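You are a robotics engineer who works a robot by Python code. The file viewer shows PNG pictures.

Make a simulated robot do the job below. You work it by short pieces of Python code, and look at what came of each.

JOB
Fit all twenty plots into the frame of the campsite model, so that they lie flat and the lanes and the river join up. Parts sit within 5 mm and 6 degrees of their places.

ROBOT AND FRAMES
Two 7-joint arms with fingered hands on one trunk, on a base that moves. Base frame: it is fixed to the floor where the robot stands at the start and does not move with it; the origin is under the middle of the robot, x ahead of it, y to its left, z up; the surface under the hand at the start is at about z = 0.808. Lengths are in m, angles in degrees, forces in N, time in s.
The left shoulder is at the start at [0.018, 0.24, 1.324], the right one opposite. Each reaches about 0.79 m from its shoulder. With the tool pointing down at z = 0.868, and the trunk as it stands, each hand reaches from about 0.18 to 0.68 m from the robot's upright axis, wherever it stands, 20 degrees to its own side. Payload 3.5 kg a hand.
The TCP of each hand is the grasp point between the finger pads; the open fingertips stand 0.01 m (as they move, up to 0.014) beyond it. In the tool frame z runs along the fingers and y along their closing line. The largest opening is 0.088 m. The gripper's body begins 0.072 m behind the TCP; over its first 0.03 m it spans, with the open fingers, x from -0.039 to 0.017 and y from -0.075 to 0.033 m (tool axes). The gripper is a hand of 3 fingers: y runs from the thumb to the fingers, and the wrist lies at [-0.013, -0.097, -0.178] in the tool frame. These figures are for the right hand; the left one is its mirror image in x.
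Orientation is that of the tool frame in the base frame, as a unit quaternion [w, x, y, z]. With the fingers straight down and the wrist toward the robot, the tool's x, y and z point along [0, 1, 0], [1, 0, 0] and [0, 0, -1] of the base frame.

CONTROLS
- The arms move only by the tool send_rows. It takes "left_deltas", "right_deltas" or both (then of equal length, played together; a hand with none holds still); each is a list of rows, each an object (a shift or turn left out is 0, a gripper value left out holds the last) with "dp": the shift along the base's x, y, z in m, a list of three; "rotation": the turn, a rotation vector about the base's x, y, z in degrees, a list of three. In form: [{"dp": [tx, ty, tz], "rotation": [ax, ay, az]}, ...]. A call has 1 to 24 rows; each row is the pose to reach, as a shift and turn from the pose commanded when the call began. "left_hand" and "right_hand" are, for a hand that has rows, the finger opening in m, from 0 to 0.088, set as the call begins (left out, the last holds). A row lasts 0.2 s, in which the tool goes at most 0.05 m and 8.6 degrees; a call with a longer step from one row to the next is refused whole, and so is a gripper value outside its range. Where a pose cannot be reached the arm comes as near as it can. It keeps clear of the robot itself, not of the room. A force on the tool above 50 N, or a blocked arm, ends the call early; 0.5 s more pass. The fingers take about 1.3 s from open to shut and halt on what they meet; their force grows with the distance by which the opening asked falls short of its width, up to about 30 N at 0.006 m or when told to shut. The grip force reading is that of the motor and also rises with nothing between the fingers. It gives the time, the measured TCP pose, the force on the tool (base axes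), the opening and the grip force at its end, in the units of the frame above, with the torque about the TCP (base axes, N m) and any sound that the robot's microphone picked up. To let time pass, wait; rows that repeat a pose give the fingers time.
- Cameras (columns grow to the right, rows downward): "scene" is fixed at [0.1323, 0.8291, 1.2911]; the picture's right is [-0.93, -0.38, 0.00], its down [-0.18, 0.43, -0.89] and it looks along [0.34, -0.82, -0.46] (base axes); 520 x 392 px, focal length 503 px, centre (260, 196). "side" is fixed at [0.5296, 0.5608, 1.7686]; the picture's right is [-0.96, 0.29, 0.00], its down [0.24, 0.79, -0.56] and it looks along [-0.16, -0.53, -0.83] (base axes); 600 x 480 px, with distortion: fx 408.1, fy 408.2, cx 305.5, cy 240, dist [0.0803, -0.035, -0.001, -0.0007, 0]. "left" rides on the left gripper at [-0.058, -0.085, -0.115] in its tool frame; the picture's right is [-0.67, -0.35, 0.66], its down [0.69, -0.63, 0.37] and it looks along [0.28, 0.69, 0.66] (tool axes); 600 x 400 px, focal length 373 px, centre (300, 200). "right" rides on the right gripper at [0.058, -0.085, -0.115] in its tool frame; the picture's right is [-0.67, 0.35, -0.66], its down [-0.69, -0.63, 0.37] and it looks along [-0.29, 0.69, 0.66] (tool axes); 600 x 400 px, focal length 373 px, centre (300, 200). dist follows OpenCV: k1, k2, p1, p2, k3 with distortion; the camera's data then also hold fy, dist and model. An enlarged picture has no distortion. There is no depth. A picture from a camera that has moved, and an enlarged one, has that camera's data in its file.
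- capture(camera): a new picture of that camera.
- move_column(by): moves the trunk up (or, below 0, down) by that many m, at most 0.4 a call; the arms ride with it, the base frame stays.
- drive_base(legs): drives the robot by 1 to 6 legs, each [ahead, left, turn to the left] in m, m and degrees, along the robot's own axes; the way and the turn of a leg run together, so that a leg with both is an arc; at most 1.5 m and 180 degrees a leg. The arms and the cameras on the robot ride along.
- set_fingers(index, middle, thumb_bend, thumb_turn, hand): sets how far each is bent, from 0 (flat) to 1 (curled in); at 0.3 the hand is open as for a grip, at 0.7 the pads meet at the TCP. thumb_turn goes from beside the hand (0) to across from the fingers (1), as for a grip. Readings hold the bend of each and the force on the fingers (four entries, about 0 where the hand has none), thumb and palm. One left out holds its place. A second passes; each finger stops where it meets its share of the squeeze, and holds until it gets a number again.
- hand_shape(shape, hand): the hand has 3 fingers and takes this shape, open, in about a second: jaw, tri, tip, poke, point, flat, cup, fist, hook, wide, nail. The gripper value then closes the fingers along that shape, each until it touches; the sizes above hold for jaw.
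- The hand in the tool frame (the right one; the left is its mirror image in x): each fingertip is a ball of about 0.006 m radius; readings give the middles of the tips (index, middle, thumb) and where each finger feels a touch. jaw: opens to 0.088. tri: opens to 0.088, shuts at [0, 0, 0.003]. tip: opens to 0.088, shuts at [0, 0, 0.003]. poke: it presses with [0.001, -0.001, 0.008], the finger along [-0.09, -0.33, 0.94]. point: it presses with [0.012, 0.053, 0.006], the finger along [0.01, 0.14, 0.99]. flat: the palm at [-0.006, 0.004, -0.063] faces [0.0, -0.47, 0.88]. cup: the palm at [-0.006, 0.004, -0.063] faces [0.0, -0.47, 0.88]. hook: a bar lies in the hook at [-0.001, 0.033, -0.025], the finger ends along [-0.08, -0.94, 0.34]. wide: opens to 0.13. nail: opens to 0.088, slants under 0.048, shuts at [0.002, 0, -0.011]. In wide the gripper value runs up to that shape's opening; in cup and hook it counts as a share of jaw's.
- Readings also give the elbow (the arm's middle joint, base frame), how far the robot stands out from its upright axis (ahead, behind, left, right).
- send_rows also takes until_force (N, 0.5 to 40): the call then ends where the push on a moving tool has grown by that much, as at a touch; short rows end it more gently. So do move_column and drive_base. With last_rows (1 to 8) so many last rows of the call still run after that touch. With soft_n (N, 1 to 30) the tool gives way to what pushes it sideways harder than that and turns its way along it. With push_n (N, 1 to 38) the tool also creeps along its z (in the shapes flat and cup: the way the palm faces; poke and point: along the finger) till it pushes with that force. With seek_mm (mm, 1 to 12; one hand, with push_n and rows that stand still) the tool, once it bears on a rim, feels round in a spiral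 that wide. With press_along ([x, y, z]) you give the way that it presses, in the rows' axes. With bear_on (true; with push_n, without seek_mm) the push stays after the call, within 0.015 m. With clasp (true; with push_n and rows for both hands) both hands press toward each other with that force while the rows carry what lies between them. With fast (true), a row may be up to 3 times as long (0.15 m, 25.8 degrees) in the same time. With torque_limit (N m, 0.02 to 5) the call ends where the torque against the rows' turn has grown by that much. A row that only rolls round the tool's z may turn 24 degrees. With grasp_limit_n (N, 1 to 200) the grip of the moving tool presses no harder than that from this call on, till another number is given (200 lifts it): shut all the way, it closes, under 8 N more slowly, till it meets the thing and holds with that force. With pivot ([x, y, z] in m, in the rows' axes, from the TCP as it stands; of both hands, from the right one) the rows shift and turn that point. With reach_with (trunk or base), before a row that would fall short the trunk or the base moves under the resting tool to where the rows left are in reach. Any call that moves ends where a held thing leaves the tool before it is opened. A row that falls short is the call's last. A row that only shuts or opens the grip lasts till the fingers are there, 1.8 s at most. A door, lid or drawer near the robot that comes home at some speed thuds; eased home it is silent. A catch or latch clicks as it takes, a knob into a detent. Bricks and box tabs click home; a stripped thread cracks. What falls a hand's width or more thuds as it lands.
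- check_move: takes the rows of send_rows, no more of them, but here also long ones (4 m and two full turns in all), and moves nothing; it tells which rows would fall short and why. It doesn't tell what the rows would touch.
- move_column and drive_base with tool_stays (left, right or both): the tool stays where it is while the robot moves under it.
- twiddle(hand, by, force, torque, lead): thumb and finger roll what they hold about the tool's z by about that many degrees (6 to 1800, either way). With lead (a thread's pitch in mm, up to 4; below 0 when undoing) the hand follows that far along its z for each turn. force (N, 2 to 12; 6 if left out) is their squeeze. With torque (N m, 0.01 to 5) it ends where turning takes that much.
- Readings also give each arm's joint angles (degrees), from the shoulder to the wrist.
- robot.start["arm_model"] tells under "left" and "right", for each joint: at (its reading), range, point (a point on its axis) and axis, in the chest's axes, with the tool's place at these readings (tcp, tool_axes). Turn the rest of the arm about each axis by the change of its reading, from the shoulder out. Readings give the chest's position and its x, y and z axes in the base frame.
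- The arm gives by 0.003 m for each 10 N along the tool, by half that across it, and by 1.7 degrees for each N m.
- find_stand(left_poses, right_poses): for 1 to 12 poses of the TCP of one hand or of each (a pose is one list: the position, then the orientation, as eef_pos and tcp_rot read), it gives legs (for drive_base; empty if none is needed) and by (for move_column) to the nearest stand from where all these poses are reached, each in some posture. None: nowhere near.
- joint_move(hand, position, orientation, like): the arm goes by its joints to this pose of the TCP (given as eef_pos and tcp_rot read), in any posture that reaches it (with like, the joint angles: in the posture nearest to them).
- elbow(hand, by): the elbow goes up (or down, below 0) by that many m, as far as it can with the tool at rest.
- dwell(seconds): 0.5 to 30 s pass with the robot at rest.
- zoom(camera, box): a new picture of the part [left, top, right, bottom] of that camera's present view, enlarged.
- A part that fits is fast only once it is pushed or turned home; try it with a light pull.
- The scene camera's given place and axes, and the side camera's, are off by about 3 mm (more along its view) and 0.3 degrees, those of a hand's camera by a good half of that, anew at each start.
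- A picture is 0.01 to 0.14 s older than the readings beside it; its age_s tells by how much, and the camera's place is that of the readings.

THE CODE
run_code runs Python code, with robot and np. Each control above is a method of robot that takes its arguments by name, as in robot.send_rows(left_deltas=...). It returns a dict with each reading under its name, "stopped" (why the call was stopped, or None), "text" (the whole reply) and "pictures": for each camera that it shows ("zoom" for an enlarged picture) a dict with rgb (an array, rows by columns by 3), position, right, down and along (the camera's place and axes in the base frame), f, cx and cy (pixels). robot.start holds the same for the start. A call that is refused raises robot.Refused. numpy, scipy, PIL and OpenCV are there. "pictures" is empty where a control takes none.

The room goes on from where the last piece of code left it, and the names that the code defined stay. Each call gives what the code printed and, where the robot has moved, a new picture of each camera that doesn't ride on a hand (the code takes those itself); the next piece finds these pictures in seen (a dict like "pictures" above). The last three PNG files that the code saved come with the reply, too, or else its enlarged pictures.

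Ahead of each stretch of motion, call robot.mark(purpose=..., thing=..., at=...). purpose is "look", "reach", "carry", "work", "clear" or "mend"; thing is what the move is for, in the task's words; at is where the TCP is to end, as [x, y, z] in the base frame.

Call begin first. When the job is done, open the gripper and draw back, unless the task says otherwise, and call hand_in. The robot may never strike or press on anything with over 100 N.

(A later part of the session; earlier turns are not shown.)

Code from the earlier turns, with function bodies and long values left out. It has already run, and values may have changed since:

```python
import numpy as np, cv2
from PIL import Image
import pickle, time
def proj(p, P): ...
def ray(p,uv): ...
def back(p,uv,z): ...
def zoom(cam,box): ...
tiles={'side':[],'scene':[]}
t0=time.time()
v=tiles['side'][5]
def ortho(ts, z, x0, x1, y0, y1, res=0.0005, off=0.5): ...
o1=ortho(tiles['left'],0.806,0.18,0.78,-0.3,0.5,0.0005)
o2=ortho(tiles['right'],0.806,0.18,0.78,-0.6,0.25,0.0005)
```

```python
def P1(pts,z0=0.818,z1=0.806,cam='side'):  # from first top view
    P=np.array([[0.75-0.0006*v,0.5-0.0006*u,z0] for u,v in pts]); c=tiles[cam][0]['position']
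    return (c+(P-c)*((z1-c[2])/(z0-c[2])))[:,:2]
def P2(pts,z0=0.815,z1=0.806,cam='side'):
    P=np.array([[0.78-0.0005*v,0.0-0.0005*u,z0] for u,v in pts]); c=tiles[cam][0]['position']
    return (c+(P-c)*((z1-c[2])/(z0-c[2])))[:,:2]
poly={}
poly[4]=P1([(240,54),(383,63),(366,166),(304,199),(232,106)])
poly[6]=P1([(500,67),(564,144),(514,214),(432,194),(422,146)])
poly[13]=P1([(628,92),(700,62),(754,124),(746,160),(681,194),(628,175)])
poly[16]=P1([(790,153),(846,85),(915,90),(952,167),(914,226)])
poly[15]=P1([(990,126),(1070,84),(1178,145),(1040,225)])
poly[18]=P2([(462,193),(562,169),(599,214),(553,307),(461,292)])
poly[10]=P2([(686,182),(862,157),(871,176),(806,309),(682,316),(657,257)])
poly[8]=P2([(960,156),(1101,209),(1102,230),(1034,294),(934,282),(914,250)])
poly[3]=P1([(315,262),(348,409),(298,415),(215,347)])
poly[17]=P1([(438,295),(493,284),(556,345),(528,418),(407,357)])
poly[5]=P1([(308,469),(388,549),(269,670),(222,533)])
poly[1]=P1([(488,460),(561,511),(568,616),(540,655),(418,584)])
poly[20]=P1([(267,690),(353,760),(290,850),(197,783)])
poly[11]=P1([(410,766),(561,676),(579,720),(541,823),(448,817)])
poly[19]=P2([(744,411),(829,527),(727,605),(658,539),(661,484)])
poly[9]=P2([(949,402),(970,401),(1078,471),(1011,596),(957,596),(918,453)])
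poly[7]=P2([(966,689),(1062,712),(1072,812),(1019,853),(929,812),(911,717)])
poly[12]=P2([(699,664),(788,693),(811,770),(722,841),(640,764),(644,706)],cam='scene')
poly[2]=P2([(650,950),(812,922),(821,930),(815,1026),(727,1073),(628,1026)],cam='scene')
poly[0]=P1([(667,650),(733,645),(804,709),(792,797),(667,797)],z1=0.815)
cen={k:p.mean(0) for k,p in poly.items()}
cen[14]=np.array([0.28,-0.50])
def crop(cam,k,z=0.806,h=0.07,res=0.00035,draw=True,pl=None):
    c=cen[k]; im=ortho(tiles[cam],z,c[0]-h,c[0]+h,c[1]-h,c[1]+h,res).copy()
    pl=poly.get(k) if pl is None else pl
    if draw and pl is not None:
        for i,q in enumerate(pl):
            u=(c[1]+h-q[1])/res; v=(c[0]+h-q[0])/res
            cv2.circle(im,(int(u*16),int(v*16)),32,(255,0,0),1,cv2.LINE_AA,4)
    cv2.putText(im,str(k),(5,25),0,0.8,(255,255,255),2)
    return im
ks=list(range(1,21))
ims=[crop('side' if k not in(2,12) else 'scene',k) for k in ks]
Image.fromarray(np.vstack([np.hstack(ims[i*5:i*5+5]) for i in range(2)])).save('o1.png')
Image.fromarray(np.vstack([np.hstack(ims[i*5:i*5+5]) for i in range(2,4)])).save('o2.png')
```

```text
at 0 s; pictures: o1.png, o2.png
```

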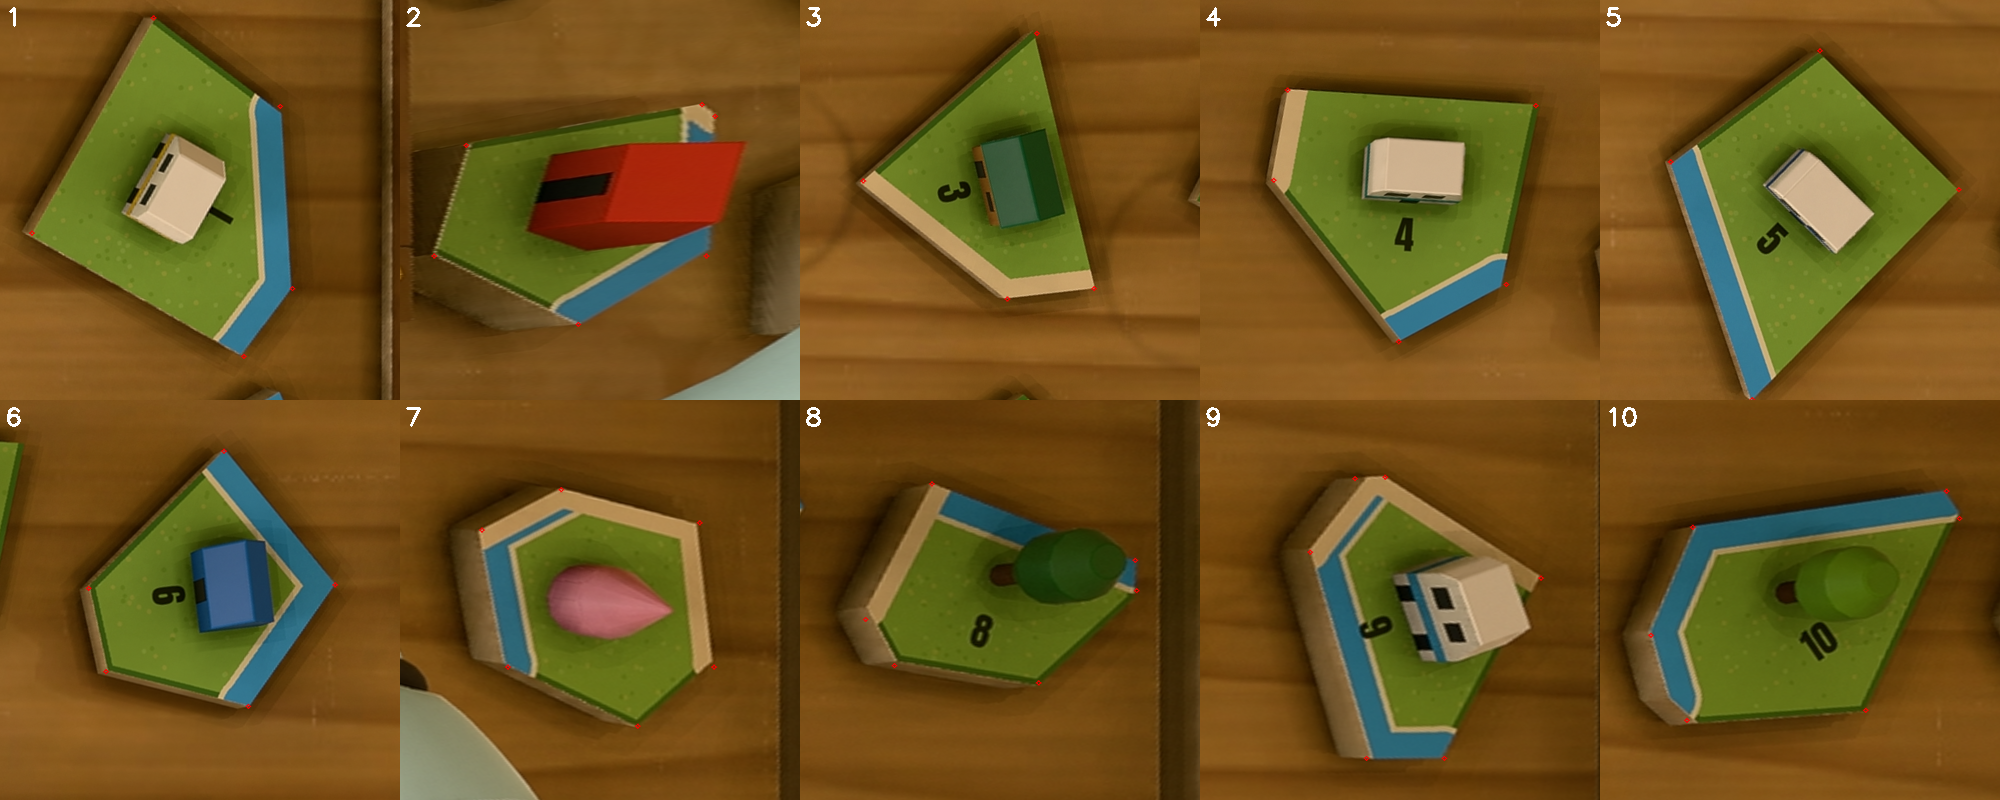

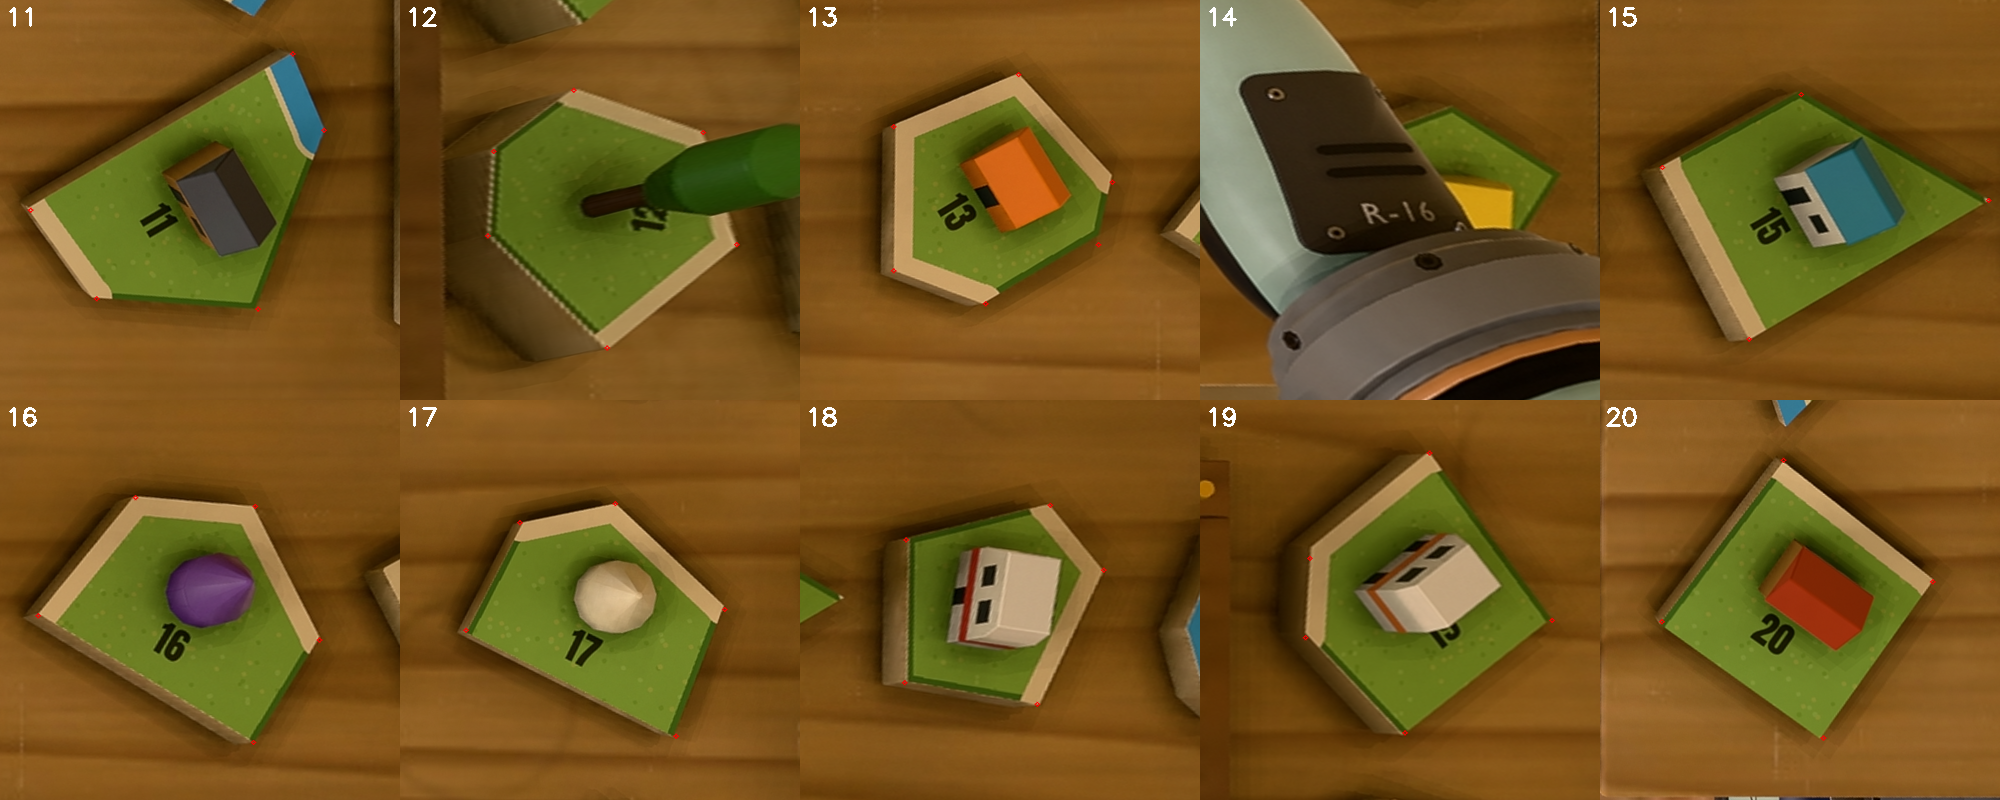

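```python
poly[9]=poly[9][1:]; poly[9][0]+=np.array([0,0.001])
up={1:(-0.872,-0.49),2:(-0.957,-0.29),3:(0.975,-0.22),4:(0.04,-1),5:(0.67,-0.74),6:(0.995,-0.1),7:(-1,0),8:(0.3,-0.95),9:(0.95,-0.3),10:(-0.55,-0.83),11:(0.87,-0.49),12:(-0.99,-0.1),13:(0.85,-0.53),14:(1,0.07),15:(0.88,-0.48),16:(0.5,-0.86),17:(0.45,-0.89),18:(-0.99,-0.13),19:(-0.6,-0.8),20:(0.58,-0.81),0:(0,-1)}
yaw0={k:np.degrees(np.arctan2(-u,-v)) for k,(u,v) in up.items()}  # heading of the plot's 'up' in base
print({k:round(v) for k,v in yaw0.items()})
def R2(a):
    a=np.radians(a); return np.array([[np.cos(a),-np.sin(a)],[np.sin(a),np.cos(a)]])
ims=[]
for k in range(1,21):
    im=crop('side' if k not in(2,12,14) else 'scene',k,draw=False)
    M=cv2.getRotationMatrix2D((200,200),-yaw0[k],1)
    im=cv2.warpAffine(im,M,(400,400))
    if k in poly:
        q=(poly[k]-cen[k])@R2(-yaw0[k]).T
        for i in range(len(q)):
            a=q[i]; b=q[(i+1)%len(q)]; m=(a+b)/2*1.25
            cv2.putText(im,'%d:%.0f'%(i,1000*np.linalg.norm(a-b)),(int(200-m[1]/0.00035)-22,int(200-m[0]/0.00035)+5),0,0.55,(255,255,255),2)
    cv2.putText(im,str(k),(5,25),0,0.8,(255,255,0),2)
    ims.append(im)
Image.fromarray(np.vstack([np.hstack(ims[i*5:i*5+5]) for i in range(4)])).save('o1.png')
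```

```text
{1: 61, 2: 73, 3: -77, 4: -2, 5: -42, 6: -84, 7: 90, 8: -18, 9: -72, 10: 34, 11: -61, 12: 84, 13: -58, 14: -94, 15: -61, 16: -30, 17: -27, 18: 83, 19: 37, 20: -36, 0: 0}
at 0 s; pictures: o1.png
```

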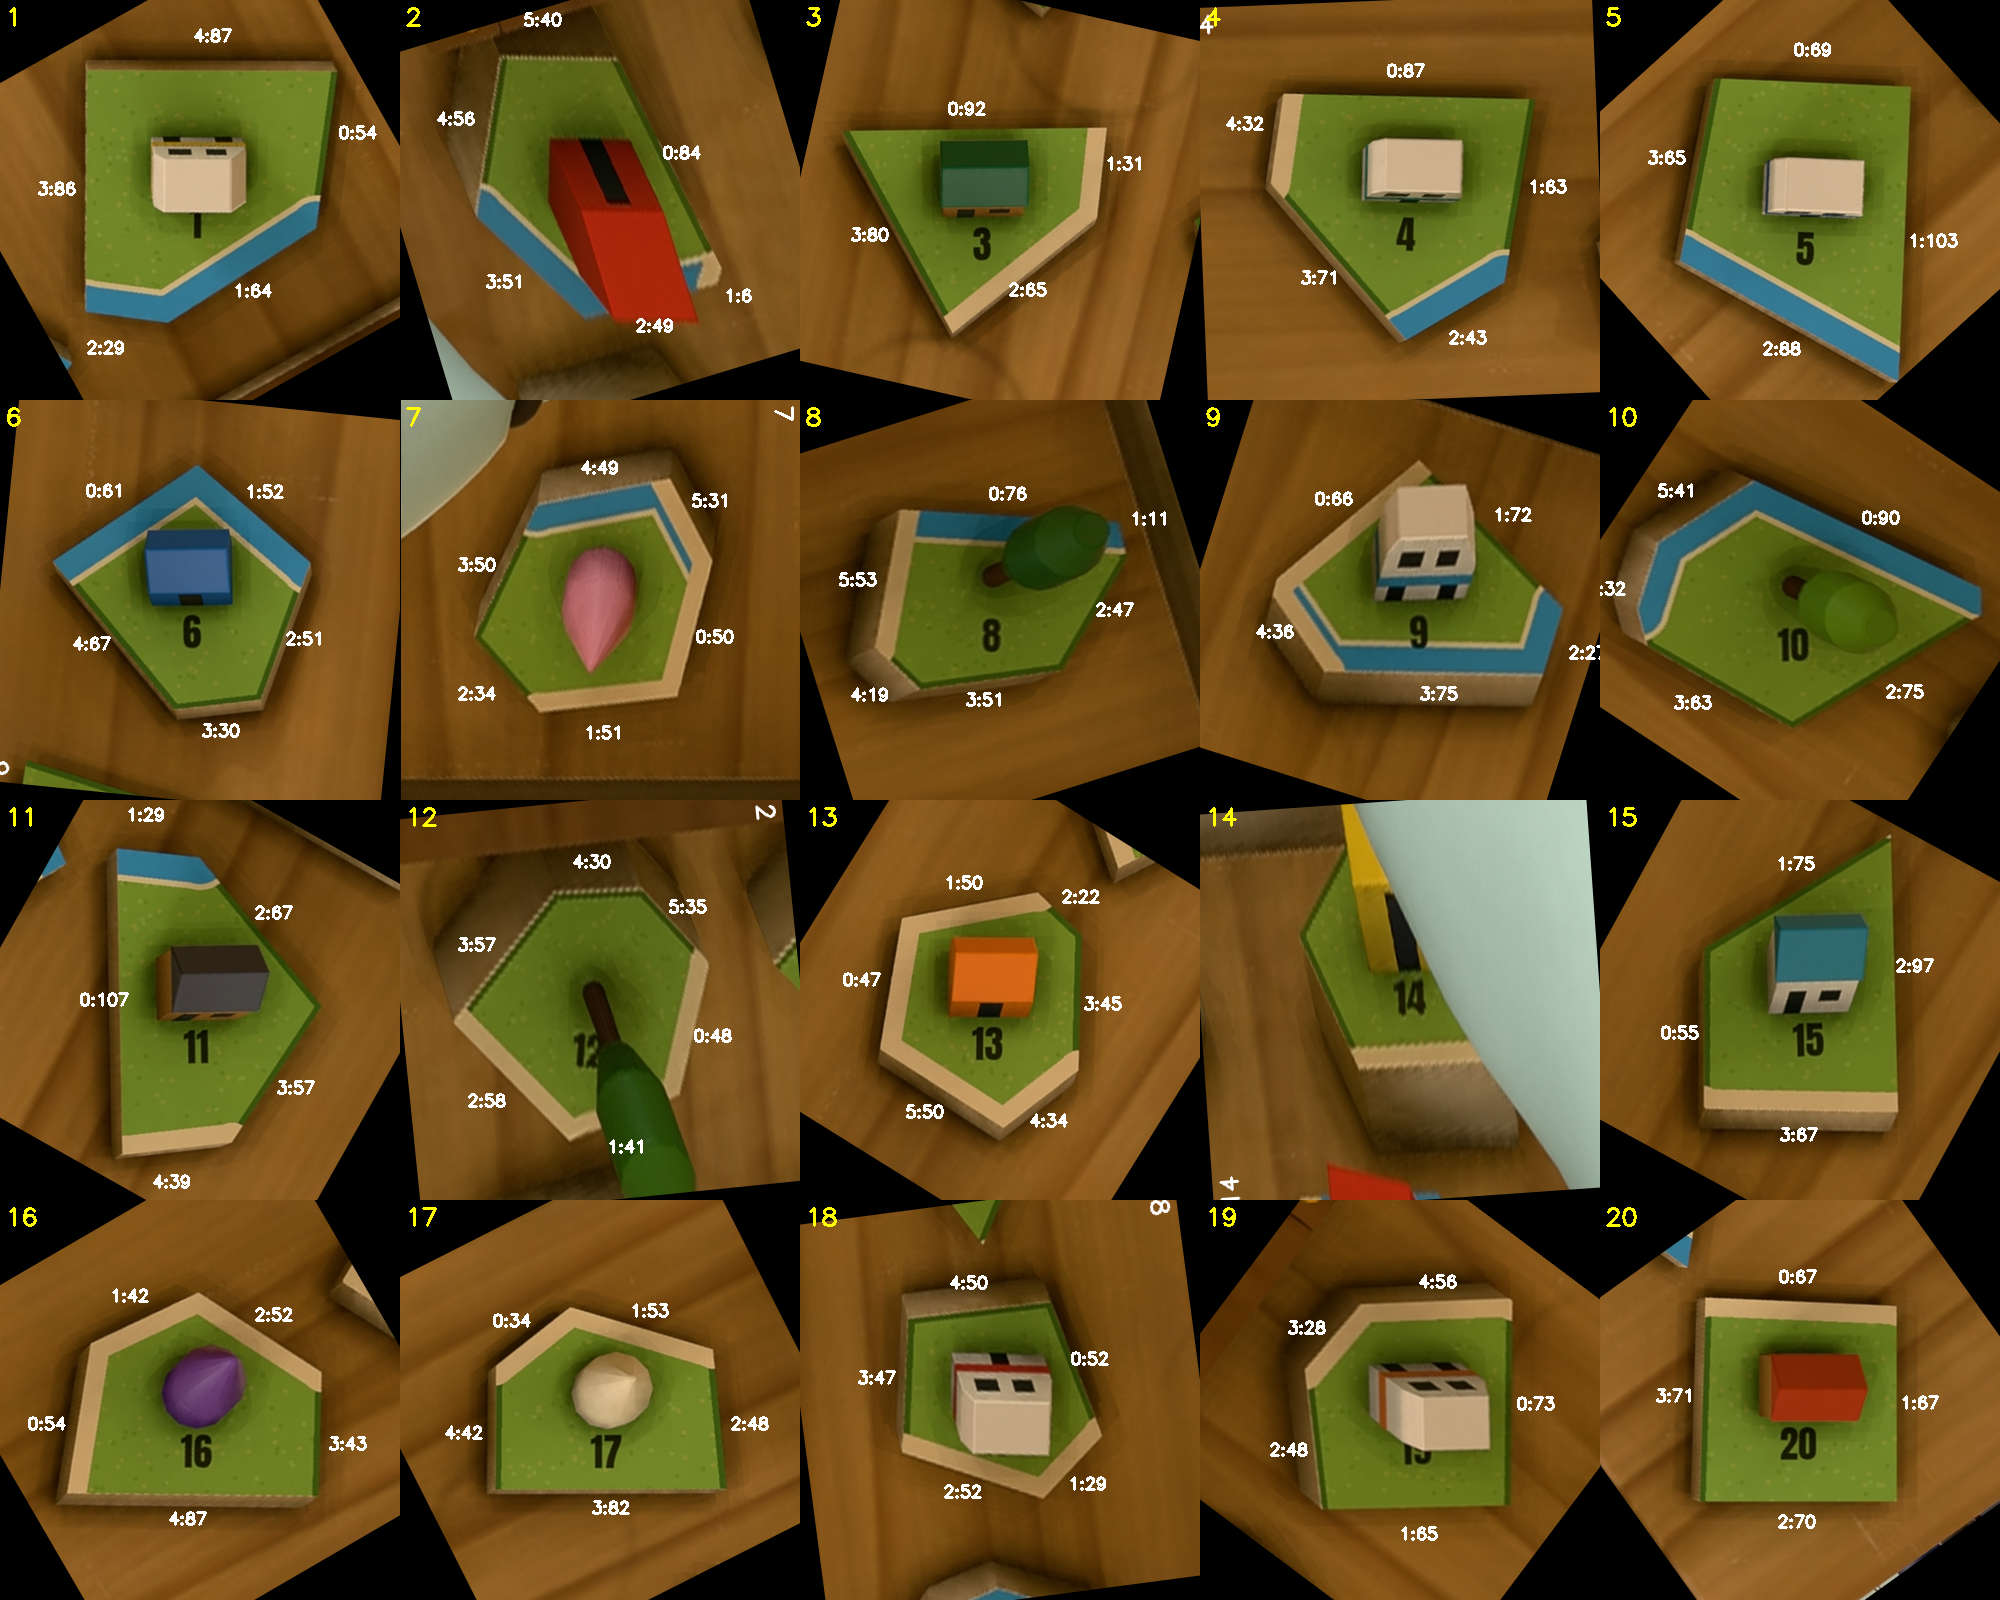

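```python
from scipy.spatial.transform import Rotation as Rot
from scipy.optimize import least_squares
etype={1:'HWWHH',2:'HLWWHH',3:'HLLH',4:'HHWHL',5:'HHWH',6:'WWHHH',7:'LLHHWL',8:'WWHHLL',9:'LHWWL',10:'WWHHWW',11:'HWHHL',12:'LLLHHH',13:'LLHHLL',15:'HHHL',16:'LLLHH',17:'LLHHH',18:'HLLHH',19:'HHHLL',20:'LHHH',0:'LLLHH'}
def orth(R):
    U,_,Vt=np.linalg.svd(R); return U@Vt
class View:
    def __init__(s,cam,ts,reading=None):
        s.cam=cam; s.ts=ts; p=ts[0]
        s.p0=np.array(p['position'],float); s.R0=orth(np.stack([p['right'],p['down'],p['along']],1))
        s.reading=reading; s.d=np.zeros(6)
    def pose(s,c=None,d=None):
        c=CAL[s.cam] if c is None else c
        d=s.d if d is None else d
        c=c+d
        return s.p0+s.R0@c[:3], s.R0@Rot.from_rotvec(c[3:]).as_matrix()
    def norm(s,P):
        p,R=s.pose(); q=(P-p)@R
        return q[...,:2]/np.maximum(q[...,2:],1e-6)
    def sample_n(s,n):
        sh=n.shape[:-1]; n2=n.reshape(-1,2)
        out=np.zeros((len(n2),3),np.float32); best=np.zeros(len(n2))
        for t in s.ts:
            u=n2[:,0]*t['f']+t['cx']-0.5; v=n2[:,1]*t['f']+t['cy']-0.5
            h,w=t['rgb'].shape[:2]
            m=np.minimum(np.minimum(u,w-1-u),np.minimum(v,h-1-v))
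            m=np.where(m>0,np.minimum(m,30)*t['f']+m*1e-3,0)
            ok=m>best
            if not ok.any(): continue
            uu=u[ok]; vv=v[ok]; i=uu.astype(int); j=vv.astype(int); a=(uu-i)[:,None]; b=(vv-j)[:,None]; I=t['rgb']
            out[ok]=(I[j,i]*(1-a)+I[j,i+1]*a)*(1-b)+(I[j+1,i]*(1-a)+I[j+1,i+1]*a)*b
            best[ok]=m[ok]
        return out.reshape(sh+(3,)), (best>0).reshape(sh)
    def sample(s,P): return s.sample_n(s.norm(P))
    def back(s,n,z,c=None,d=None):
        p,R=s.pose(c,d); r=np.concatenate([n,np.ones(n.shape[:-1]+(1,))],-1)@R.T
        return p+((z-p[2])/r[...,2])[...,None]*r
    def ortho(s,z,x0,x1,y0,y1,res):
        xs=x1-res*np.arange(int(round((x1-x0)/res))); ys=y1-res*np.arange(int(round((y1-y0)/res)))
        X,Y=np.meshgrid(xs,ys,indexing='ij')
        return s.sample(np.stack([X,Y,np.full_like(X,z)],-1))[0].clip(0,255).astype(np.uint8)
CAL={c:np.zeros(6) for c in ('side','scene','left','right')}
V0={c:View(c,tiles[c],robot.start) for c in CAL}
def score(c,t):
    R,G,B=c[...,0],c[...,1],c[...,2]; S=R+G+B+30
    if t=='H': return (G-R)/S
    if t=='W': return (B-R)/S
    return (B+0.5*G)/255.
def inside_ok(c,t):
    R,G,B=c
    if t=='H': return G>R*1.06 and G>1.7*B and G>35
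    if t=='W': return B>R*1.4 and B>G*0.95 and B>70
    return R>140 and 0.72<G/R<0.93 and 0.42<B/R<0.72
def meas_edge(view,A,B,N,t,rng=0.002,step=0.005,occ=None,end=0.004):
    # A,B: 3D ends, N: outward unit normal (in the top face). gives normalised picture points on the edge
    Ln=np.linalg.norm(B-A); T=(B-A)/Ln
    if Ln<2*end+0.001: return []
    n=max(1,int((Ln-2*end)/step)); ss=end+(np.arange(n)+0.5)*(Ln-2*end)/n
    ds=np.arange(-rng-0.0012,rng+0.00121,0.0001); al=np.linspace(-0.0012,0.0012,7)
    P=A+(ss[:,None,None,None]+al[None,None,:,None])*T+ds[None,:,None,None]*N
    C,ok=view.sample(P); C=C.mean(2); ok=ok.all((1,2)); out=[]
    for i in range(n):
        if not ok[i]: continue
        if occ is not None and occ(A+ss[i]*T): continue
        s=score(C[i],t); k=4
        cs=np.concatenate([[0],np.cumsum(s)]); j=np.arange(12,len(ds)-12)
        g=(cs[j]-cs[j-k-2]-(cs[j+k+3]-cs[j+1]))/(k+2)
        good=np.array([inside_ok(C[i,jj-8:jj-4].mean(0),t) for jj in j])
        if t!='L': good&=np.array([s[jj+6:jj+11].mean()<0.0 for jj in j])
        if not good.any(): continue
        g=np.where(good,g,-1); m=np.argmax(g)
        if g[m]<(0.04 if t!='L' else 0.05) or m==0 or m==len(j)-1: continue
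        jj=j[m]; ci=C[i,jj-8:jj-4].mean(0); co=C[i,jj+5:jj+9].mean(0)
        if not (co[0]>co[1]*1.05 and co[1]>co[2]): continue
        w=ci-co; f=((C[i]-co)@w)/(w@w)
        cr=[q+(f[q]-0.5)/(f[q]-f[q+1]) for q in range(jj-5,jj+5) if f[q]>=0.5>f[q+1]]
        if not cr: continue
        q=min(cr,key=lambda q:abs(q-jj)); d=ds[0]+q*0.0001
        out.append((view.norm(A+ss[i]*T+d*N),d))
    return out
def area(p): return 0.5*np.sum(p[:,0]*np.roll(p[:,1],-1)-p[:,1]*np.roll(p[:,0],-1))
print({k:round(area(p)*1e4,1) for k,p in poly.items()})
def normals(p):
    e=np.roll(p,-1,0)-p; e=e/np.linalg.norm(e,axis=1)[:,None]
    return np.stack([e[:,1],-e[:,0]],1)*np.sign(area(p))
def meas_poly(view,k,p,z,rng=0.002):
    out=[]; N=normals(p)
    for i in range(len(p)):
        for n,d in meas_edge(view,np.r_[p[i],z],np.r_[p[(i+1)%len(p)],z],np.r_[N[i],0],etype[k][i],rng):
            out.append((k,i,n,d))
    return out
ZT=0.806; ZA=0.815
obs={}
for c,v in V0.items():
    obs[c]=[]
    for k in poly: obs[c]+=meas_poly(v,k,poly[k],ZT if k else ZA,0.003)
    d=np.array([o[3] for o in obs[c]])*1000; print(c,len(d),d.mean(),d.std())
def show(v,ob,z,box,res,fn,polys=None):
    x0,x1,y0,y1=box; im=v.ortho(z,x0,x1,y0,y1,res).copy()
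    for o in ob:
        q=v.back(o[2],z); cv2.circle(im,(int((y1-q[1])/res*16),int((x1-q[0])/res*16)),20,(255,0,0),-1,cv2.LINE_AA,4)
    for p in (polys or []):
        cv2.polylines(im,[np.int32(np.stack([(y1-p[:,1]),(x1-p[:,0])],1)/res*16)],True,(255,0,255),1,cv2.LINE_AA,4)
    if fn: Image.fromarray(im).save(fn)
    return im
show(V0['side'],obs['side'],ZT,(0.2,0.75,-0.58,0.4),0.0005,'o1.png')
show(V0['scene'],obs['scene'],ZT,(0.2,0.75,-0.58,0.4),0.0005,'o2.png')
```

```text
{4: np.float64(-56.2), 6: np.float64(-45.5), 13: np.float64(-43.8), 16: np.float64(-49.9), 15: np.float64(-50.0), 18: np.float64(-35.9), 10: np.float64(-61.1), 8: np.float64(-42.4), 3: np.float64(-39.5), 17: np.float64(-43.3), 5: np.float64(-62.7), 1: np.float64(-64.4), 20: np.float64(-47.0), 11: np.float64(-52.5), 19: np.float64(-47.5), 9: np.float64(-48.6), 7: np.float64(-49.1), 12: np.float64(-51.0), 2: np.float64(-53.0), 0: np.float64(-64.7)}
side 776 0.07838725088279452 0.7534192173866331
scene 691 0.19478985728714887 1.0434852915659132
left 86 -0.6978185693495147 1.7519366531778926
right 19 1.2261543861541313 1.1142602430502224
at 0 s; pictures: o1.png, o2.png
```

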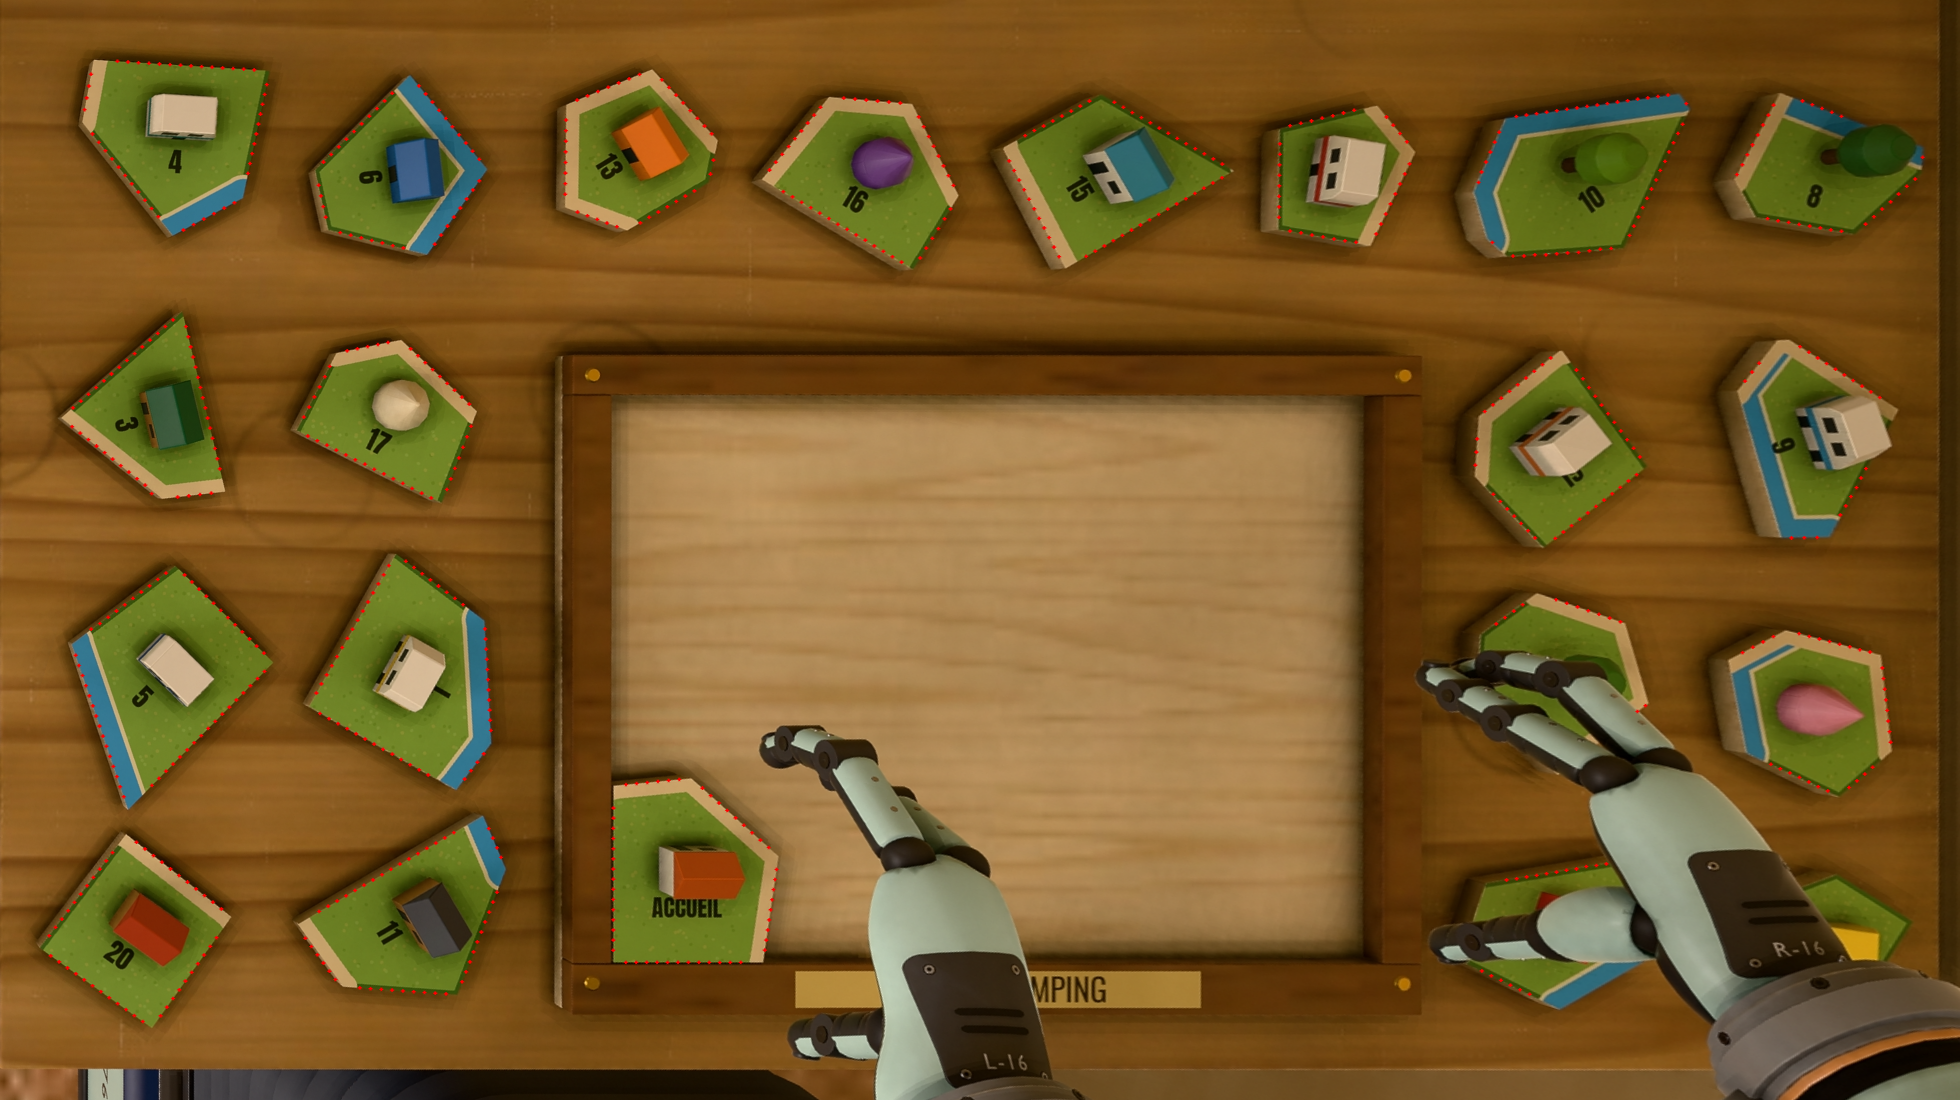

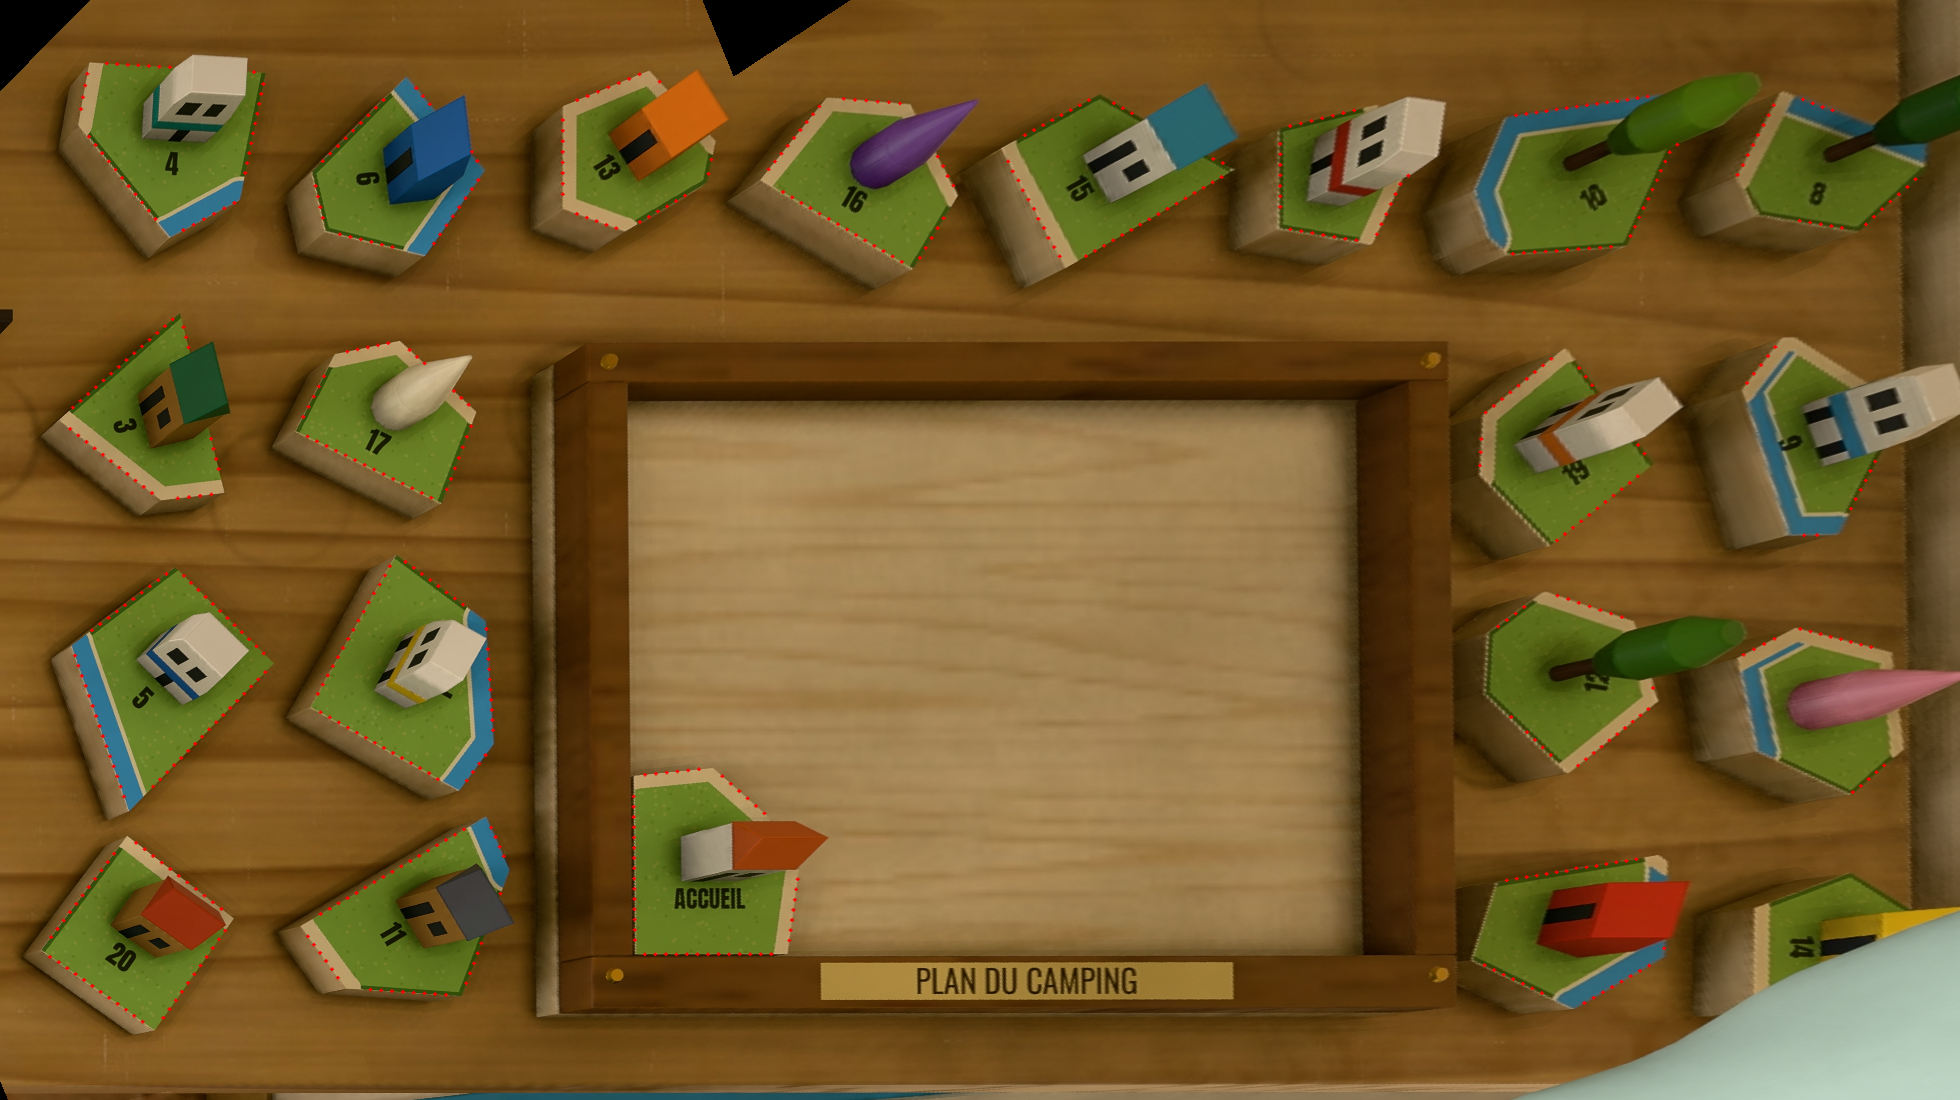

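```python
np.set_printoptions(linewidth=200,suppress=True,precision=4)
def prof(v,k,i,z=None,fr=0.5):
    p=poly[k]; N=normals(p); A=p[i]*(1-fr)+fr*p[(i+1)%len(p)]
    ds=np.arange(-0.004,0.0041,0.0005); z=ZT if z is None else z
    C,ok=v.sample(np.c_[A+ds[:,None]*N[i],np.full(len(ds),z)])
    print(v.cam,k,i,' '.join('%d,%d,%d'%tuple(c) for c in C))
prof(V0['side'],16,1);prof(V0['side'],16,0);prof(V0['side'],9,3);prof(V0['side'],4,2);prof(V0['side'],8,5);prof(V0['scene'],15,3);prof(V0['scene'],9,3);prof(V0['scene'],18,3)
prof(V0['left'],16,1);prof(V0['left'],16,4);prof(V0['left'],6,1);prof(V0['right'],16,1);prof(V0['right'],16,4);prof(V0['right'],15,3)
ims=[]
for c,k in (('side',10),('side',9),('side',8),('left',13),('right',15),('scene',2)):
    cc=cen[k]; ims.append(V0[c].ortho(ZT,cc[0]-0.055,cc[0]+0.055,cc[1]-0.06,cc[1]+0.06,0.00018))
Image.fromarray(np.vstack([np.hstack(ims[:3]),np.hstack(ims[3:])])).save('o1.png')
```

```text
side 16 1 184,146,92 184,146,91 184,146,92 184,147,93 184,146,93 183,145,92 184,145,92 188,151,98 177,144,96 84,57,19 50,26,0 63,37,3 63,36,0 64,37,0 69,41,1 75,46,2 80,49,4
side 16 0 191,152,97 190,152,97 190,151,97 189,151,96 189,150,96 188,150,96 188,149,95 186,148,94 192,155,103 157,124,74 95,64,17 85,55,9 83,55,9 77,50,6 70,44,3 65,41,5 55,34,4
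side 9 3 39,98,115 39,97,114 42,97,112 48,95,106 66,98,102 97,112,105 131,126,106 142,123,92 135,107,68 134,104,62 135,103,60 131,100,57 126,95,53 121,91,49 117,87,45 115,85,44 114,85,44
side 4 2 51,118,143 51,118,143 53,120,144 53,120,144 52,119,143 51,119,143 55,120,143 69,111,125 55,52,40 76,49,12 80,50,7 80,50,6 84,52,7 84,53,8 85,54,9 86,53,8 91,57,10
side 8 5 150,115,64 150,116,65 151,117,65 150,116,64 150,116,65 151,117,66 151,118,66 153,119,68 154,120,71 147,115,67 119,89,43 84,56,12 79,53,10 78,52,10 77,51,10 75,49,8 73,48,7
scene 15 3 173,145,95 173,145,95 173,145,95 174,145,95 174,145,95 174,145,95 174,145,95 176,147,98 179,150,102 172,144,97 161,133,88 153,125,81 146,118,76 140,113,71 134,108,67 138,113,72 140,115,74
scene 9 3 139,127,102 137,118,88 138,116,83 139,115,78 139,113,74 138,112,72 137,110,70 135,109,69 135,109,69 135,108,69 133,106,67 130,104,65 126,101,62 125,99,61 123,98,60 122,97,59 121,95,58
scene 18 3 94,111,33 83,101,27 59,76,9 53,66,5 60,68,11 83,81,30 125,113,66 129,108,64 109,85,43 107,81,40 106,80,40 109,82,43 109,82,42 108,82,42 106,80,40 105,80,40 103,78,40
left 16 1 100,68,97 101,77,90 98,86,77 94,95,61 90,100,45 87,104,32 87,105,25 87,105,24 90,103,26 98,105,34 121,117,54 146,131,77 157,135,85 162,135,87 163,135,87 165,136,88 167,138,90
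left 16 4 130,100,59 127,97,57 123,95,54 120,92,52 115,88,48 111,84,45 111,84,45 111,85,46 111,85,47 110,85,48 109,84,47 108,83,46 105,81,45 97,74,39 89,66,30 75,52,15 68,44,7
left 6 1 91,62,17 90,61,16 87,59,14 84,56,12 80,53,10 79,52,11 77,51,10 76,51,10 73,49,9 69,45,7 64,39,2 62,37,1 63,38,1 65,39,2 67,41,2 70,43,3 74,46,3
right 16 1 97,61,110 98,62,110 93,58,104 93,59,105 95,61,107 98,63,109 100,65,111 101,67,113 102,68,114 104,71,116 106,72,117 107,73,118 108,74,119 109,75,120 112,78,123 114,81,125 110,76,121
right 16 4 124,98,57 121,95,55 116,91,51 113,88,49 110,85,46 108,84,45 105,81,44 102,78,42 101,78,42 102,80,45 99,78,43 88,67,33 71,49,15 64,42,6 68,44,5 72,48,6 77,52,8
right 15 3 141,117,74 125,103,63 124,102,63 120,98,61 116,95,58 111,90,53 105,84,47 98,78,42 93,74,38 90,71,36 86,68,33 76,58,24 60,41,7 55,33,0 58,35,1 59,37,1 62,39,3
at 0 s; pictures: none, as the robot has not moved
```

```python
def inside_ok(c,t):
    R,G,B=c
    if t=='H': return G>R*1.05 and G>1.7*B and G>30
    if t=='W': return B>R*1.3 and B>G*0.95 and B>60
    return R>115 and 0.72<G/R<0.93 and 0.38<B/R<0.72
def meas_edge(view,A,B,N,t,rng=0.002,step=0.005,occ=None,end=0.004,sc=1.0,chk=True):
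    Ln=np.linalg.norm(B-A); T=(B-A)/Ln
    if Ln<2*end+0.001: return []
    n=max(1,int((Ln-2*end)/step)); ss=end+(np.arange(n)+0.5)*(Ln-2*end)/n
    # step across the edge follows the picture's resolution
    M=(A+B)/2; fmax=max(q['f'] for q in view.ts)
    e=view.norm(np.array([M,M+1e-3*N,M+1e-3*T]))*fmax; tn=e[2]-e[0]; tn/=np.linalg.norm(tn)+1e-12; dn=e[1]-e[0]
    ppm=abs(dn[0]*tn[1]-dn[1]*tn[0])
    if ppm<0.3: return []
    h=0.001*np.clip(0.28/ppm,0.06,0.3 if t!='H' else 0.16)*sc
    nr=int(rng/h)+12; ds=np.arange(-nr,nr+1)*h; al=np.linspace(-0.0012,0.0012,7)
    P=A+(ss[:,None,None,None]+al[None,None,:,None])*T+ds[None,:,None,None]*N
    C,ok=view.sample(P); C=C.mean(2); ok=ok.all((1,2)); out=[]
    for i in range(n):
        if not ok[i]: continue
        if occ is not None and occ(A+ss[i]*T): continue
        s=score(C[i],t); k=4
        cs=np.concatenate([[0],np.cumsum(s)]); j=np.arange(12,len(ds)-12)
        g=(cs[j]-cs[j-k-2]-(cs[j+k+3]-cs[j+1]))/(k+2)
        good=np.array([inside_ok(C[i,jj-11:jj-5].mean(0),t) or inside_ok(C[i,jj-7:jj-3].mean(0),t) for jj in j])
        if t!='L': good&=np.array([s[jj+6:jj+11].mean()<0.0 for jj in j])
        if not good.any(): continue
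        g=np.where(good,g,-1); m=np.argmax(g)
        if g[m]<(0.035 if t!='L' else 0.05) or m==0 or m==len(j)-1 or not(good[m-1] and good[m+1]): continue
        jj=j[m]; ci=C[i,jj-8:jj-4].mean(0); co=C[i,jj+5:jj+9].mean(0)
        if chk and not (co[0]>co[1]*1.03 and co[1]>co[2]): continue
        w=ci-co; f=((C[i]-co)@w)/(w@w)
        cr=[q+(f[q]-0.5)/(f[q]-f[q+1]) for q in range(jj-6,jj+6) if f[q]>=0.5>f[q+1]]
        if not cr: continue
        q=min(cr,key=lambda q:abs(q-jj)); d=ds[0]+q*h
        out.append((view.norm(A+ss[i]*T+d*N),d,ppm))
    return out
def meas_poly(view,k,p,z,rng=0.002):
    out=[]; N=normals(p)
    for i in range(len(p)):
        for n,d,ppm in meas_edge(view,np.r_[p[i],z],np.r_[p[(i+1)%len(p)],z],np.r_[N[i],0],etype[k][i],rng):
            out.append((k,i,n,d,ppm))
    return out
man={'left':(0.5,{4:{0:(284,104),1:(462,115),2:(439,243),3:(366,282),4:(274,165)},6:{0:(604,120),1:(684,215),2:(623,301),3:(523,276),4:(511,217)},13:{0:(763,150),1:(850,114),2:(915,189),4:(828,277),5:(763,256)},16:{0:(961,228),1:(1028,142),2:(1113,148),3:(1159,242),4:(1110,315)},17:{0:(531,400),1:(597,387),2:(673,460),3:(638,551),4:(492,479)},1:{0:(593,604),1:(682,667),2:(690,795),3:(655,841),4:(505,757)}}),
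'right':(0.25,{13:{0:(262,151),1:(350,116),2:(415,189),4:(327,279),5:(262,257)},16:{0:(464,228),1:(529,142),2:(613,148),3:(660,242),4:(612,315)},15:{0:(706,191),1:(807,138),2:(941,214),3:(768,315)},19:{1:(1363,511)}})}
pobs=[]
for c,(y1,dd) in man.items():
    for k,e in dd.items():
        for i,(u,v) in e.items(): pobs.append((c,k,i,V0[c].norm(np.array([0.78-0.0005*v,y1-0.0005*u,0.806]))))
for c in ('side','scene'):
    obs[c]=[]
    for k in poly: obs[c]+=meas_poly(V0[c],k,poly[k],ZT if k else ZA,0.003)
obs['left']=[];obs['right']=[]
SIG={'side':np.r_[.002,.002,.004,np.radians([.2,.2,.2])],'scene':np.r_[.002,.002,.004,np.radians([.2,.2,.2])],'left':np.r_[.0011,.0011,.002,np.radians([.11,.11,.11])],'right':np.r_[.0011,.0011,.002,np.radians([.11,.11,.11])]}
def BA0(pobs,nfev=12):
    global ZT,ZA
    cams=list(CAL); keys=list(poly); off={}; n=0
    for k in keys: off[k]=n; n+=len(poly[k])
    Vx0=np.vstack([poly[k] for k in keys])
    pk={}
    for c in cams:
        o=obs[c]
        if o: pk[c]=(np.array([q[2] for q in o]),np.array([off[q[0]]+q[1] for q in o]),np.array([off[q[0]]+(q[1]+1)%len(poly[q[0]]) for q in o]),np.array([q[0]==0 for q in o]),np.array([np.hypot(0.00012,0.00035/q[4]) for q in o]))
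    def un(x):
        return {c:x[6*i:6*i+6]*SIG[c] for i,c in enumerate(cams)}, ZT+x[24]*1e-3, ZA+x[25]*1e-3, Vx0+x[26:].reshape(-1,2)*1e-3
    def parts(x):
        C,zt,za,Vx=un(x); r={}
        for c,(nn,a,b,isA,sg) in pk.items():
            Q=V0[c].back(nn,np.where(isA,za,zt),C[c])[:,:2]; e=Vx[b]-Vx[a]; e/=np.linalg.norm(e,axis=1)[:,None]; d=Q-Vx[a]
            r[c]=((d[:,1]*e[:,0]-d[:,0]*e[:,1]),sg)
        return r
    def res(x):
        C,zt,za,Vx=un(x); r=[]
        for c,(d,sg) in parts(x).items():
            u=d/sg; r.append(np.sign(u)*np.sqrt(4*np.log1p(u*u/4))*0.5)
        for c,k,i,nn in pobs: r.append((V0[c].back(nn,zt,C[c])[:2]-Vx[off[k]+i])/0.0006)
        r.append(x[:24]); r.append(x[26:]/6)
        return np.concatenate(r)
    x=np.zeros(26+2*n); x[:24]=np.concatenate([CAL[c]/SIG[c] for c in cams])
    s=least_squares(res,x,max_nfev=nfev,method='trf'); pr=parts(s.x)
    C,ZT,ZA,Vx=un(s.x)
    for c in cams: CAL[c]=C[c]; print(c,C[c][:3]*1000,np.degrees(C[c][3:]),(len(pr[c][0]),np.median(np.abs(pr[c][0]))*1000) if c in pr else '')
    for k in keys: poly[k]=Vx[off[k]:off[k]+len(poly[k])].copy()
    print('ZT',ZT,'ZA',ZA,s.cost)
t0=time.time(); BA0(pobs,25); print(time.time()-t0)
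for it in range(2):
    for c in CAL:
        obs[c]=[]
        for k in poly: obs[c]+=meas_poly(V0[c],k,poly[k],ZT if k else ZA,0.002)
    BA0([],20)
cen.update({k:p.mean(0) for k,p in poly.items()})
show(V0['side'],obs['side'],ZT,(0.2,0.75,-0.58,0.4),0.0005,'a1.png',poly.values())
show(V0['left'],obs['left'],ZT,(0.3,0.75,-0.15,0.4),0.0004,'a2.png',poly.values());
```

```text
side [ 0.486  -1.6093 -1.9146] [ 0.0529 -0.0591 -0.0415] (799, np.float64(0.04718851280904684))
scene [ 1.3225 -1.7421  2.6721] [ 0.09   -0.0928  0.276 ] (714, np.float64(0.052832528108242086))
left [ 0.0848  1.1329 -2.4983] [ 0.0165  0.2052 -0.0461] 
right [-0.8809  0.6805 -0.1444] [-0.0773 -0.1149  0.1974] 
ZT 0.810162264035606 ZA 0.8179273319023987 93.56308780564451
13.155107975006104
side [ 0.1061 -1.4321 -2.0445] [ 0.0608 -0.0662 -0.0509] (807, np.float64(0.04254123933034905))
scene [ 0.8642 -2.2077  2.8932] [ 0.0914 -0.1005  0.2704] (756, np.float64(0.05061500319476775))
left [ 0.3709  1.0905 -2.0235] [ 0.0606  0.1704 -0.0249] (293, np.float64(0.06826077711012765))
right [-0.191   0.9619  0.7488] [ 0.002  -0.1786  0.1966] (178, np.float64(0.05775113468683936))
ZT 0.8107306176947653 ZA 0.8184971179033858 84.30948869150757
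side [ 0.0004 -1.3182 -1.9024] [ 0.0523 -0.0804 -0.0594] (805, np.float64(0.04392675271452955))
scene [ 0.6626 -2.1658  3.1565] [ 0.0921 -0.1157  0.266 ] (751, np.float64(0.04997827926799134))
left [ 0.1958  1.0217 -1.6109] [ 0.0594  0.1664 -0.0366] (293, np.float64(0.065020340035183))
right [-0.2279  0.7296  1.0951] [ 0.0269 -0.181   0.1911] (176, np.float64(0.05252190371136424))
ZT 0.8107256642955065 ZA 0.81848392127123 82.23497788635672
at 0 s; pictures: a1.png, a2.png
```

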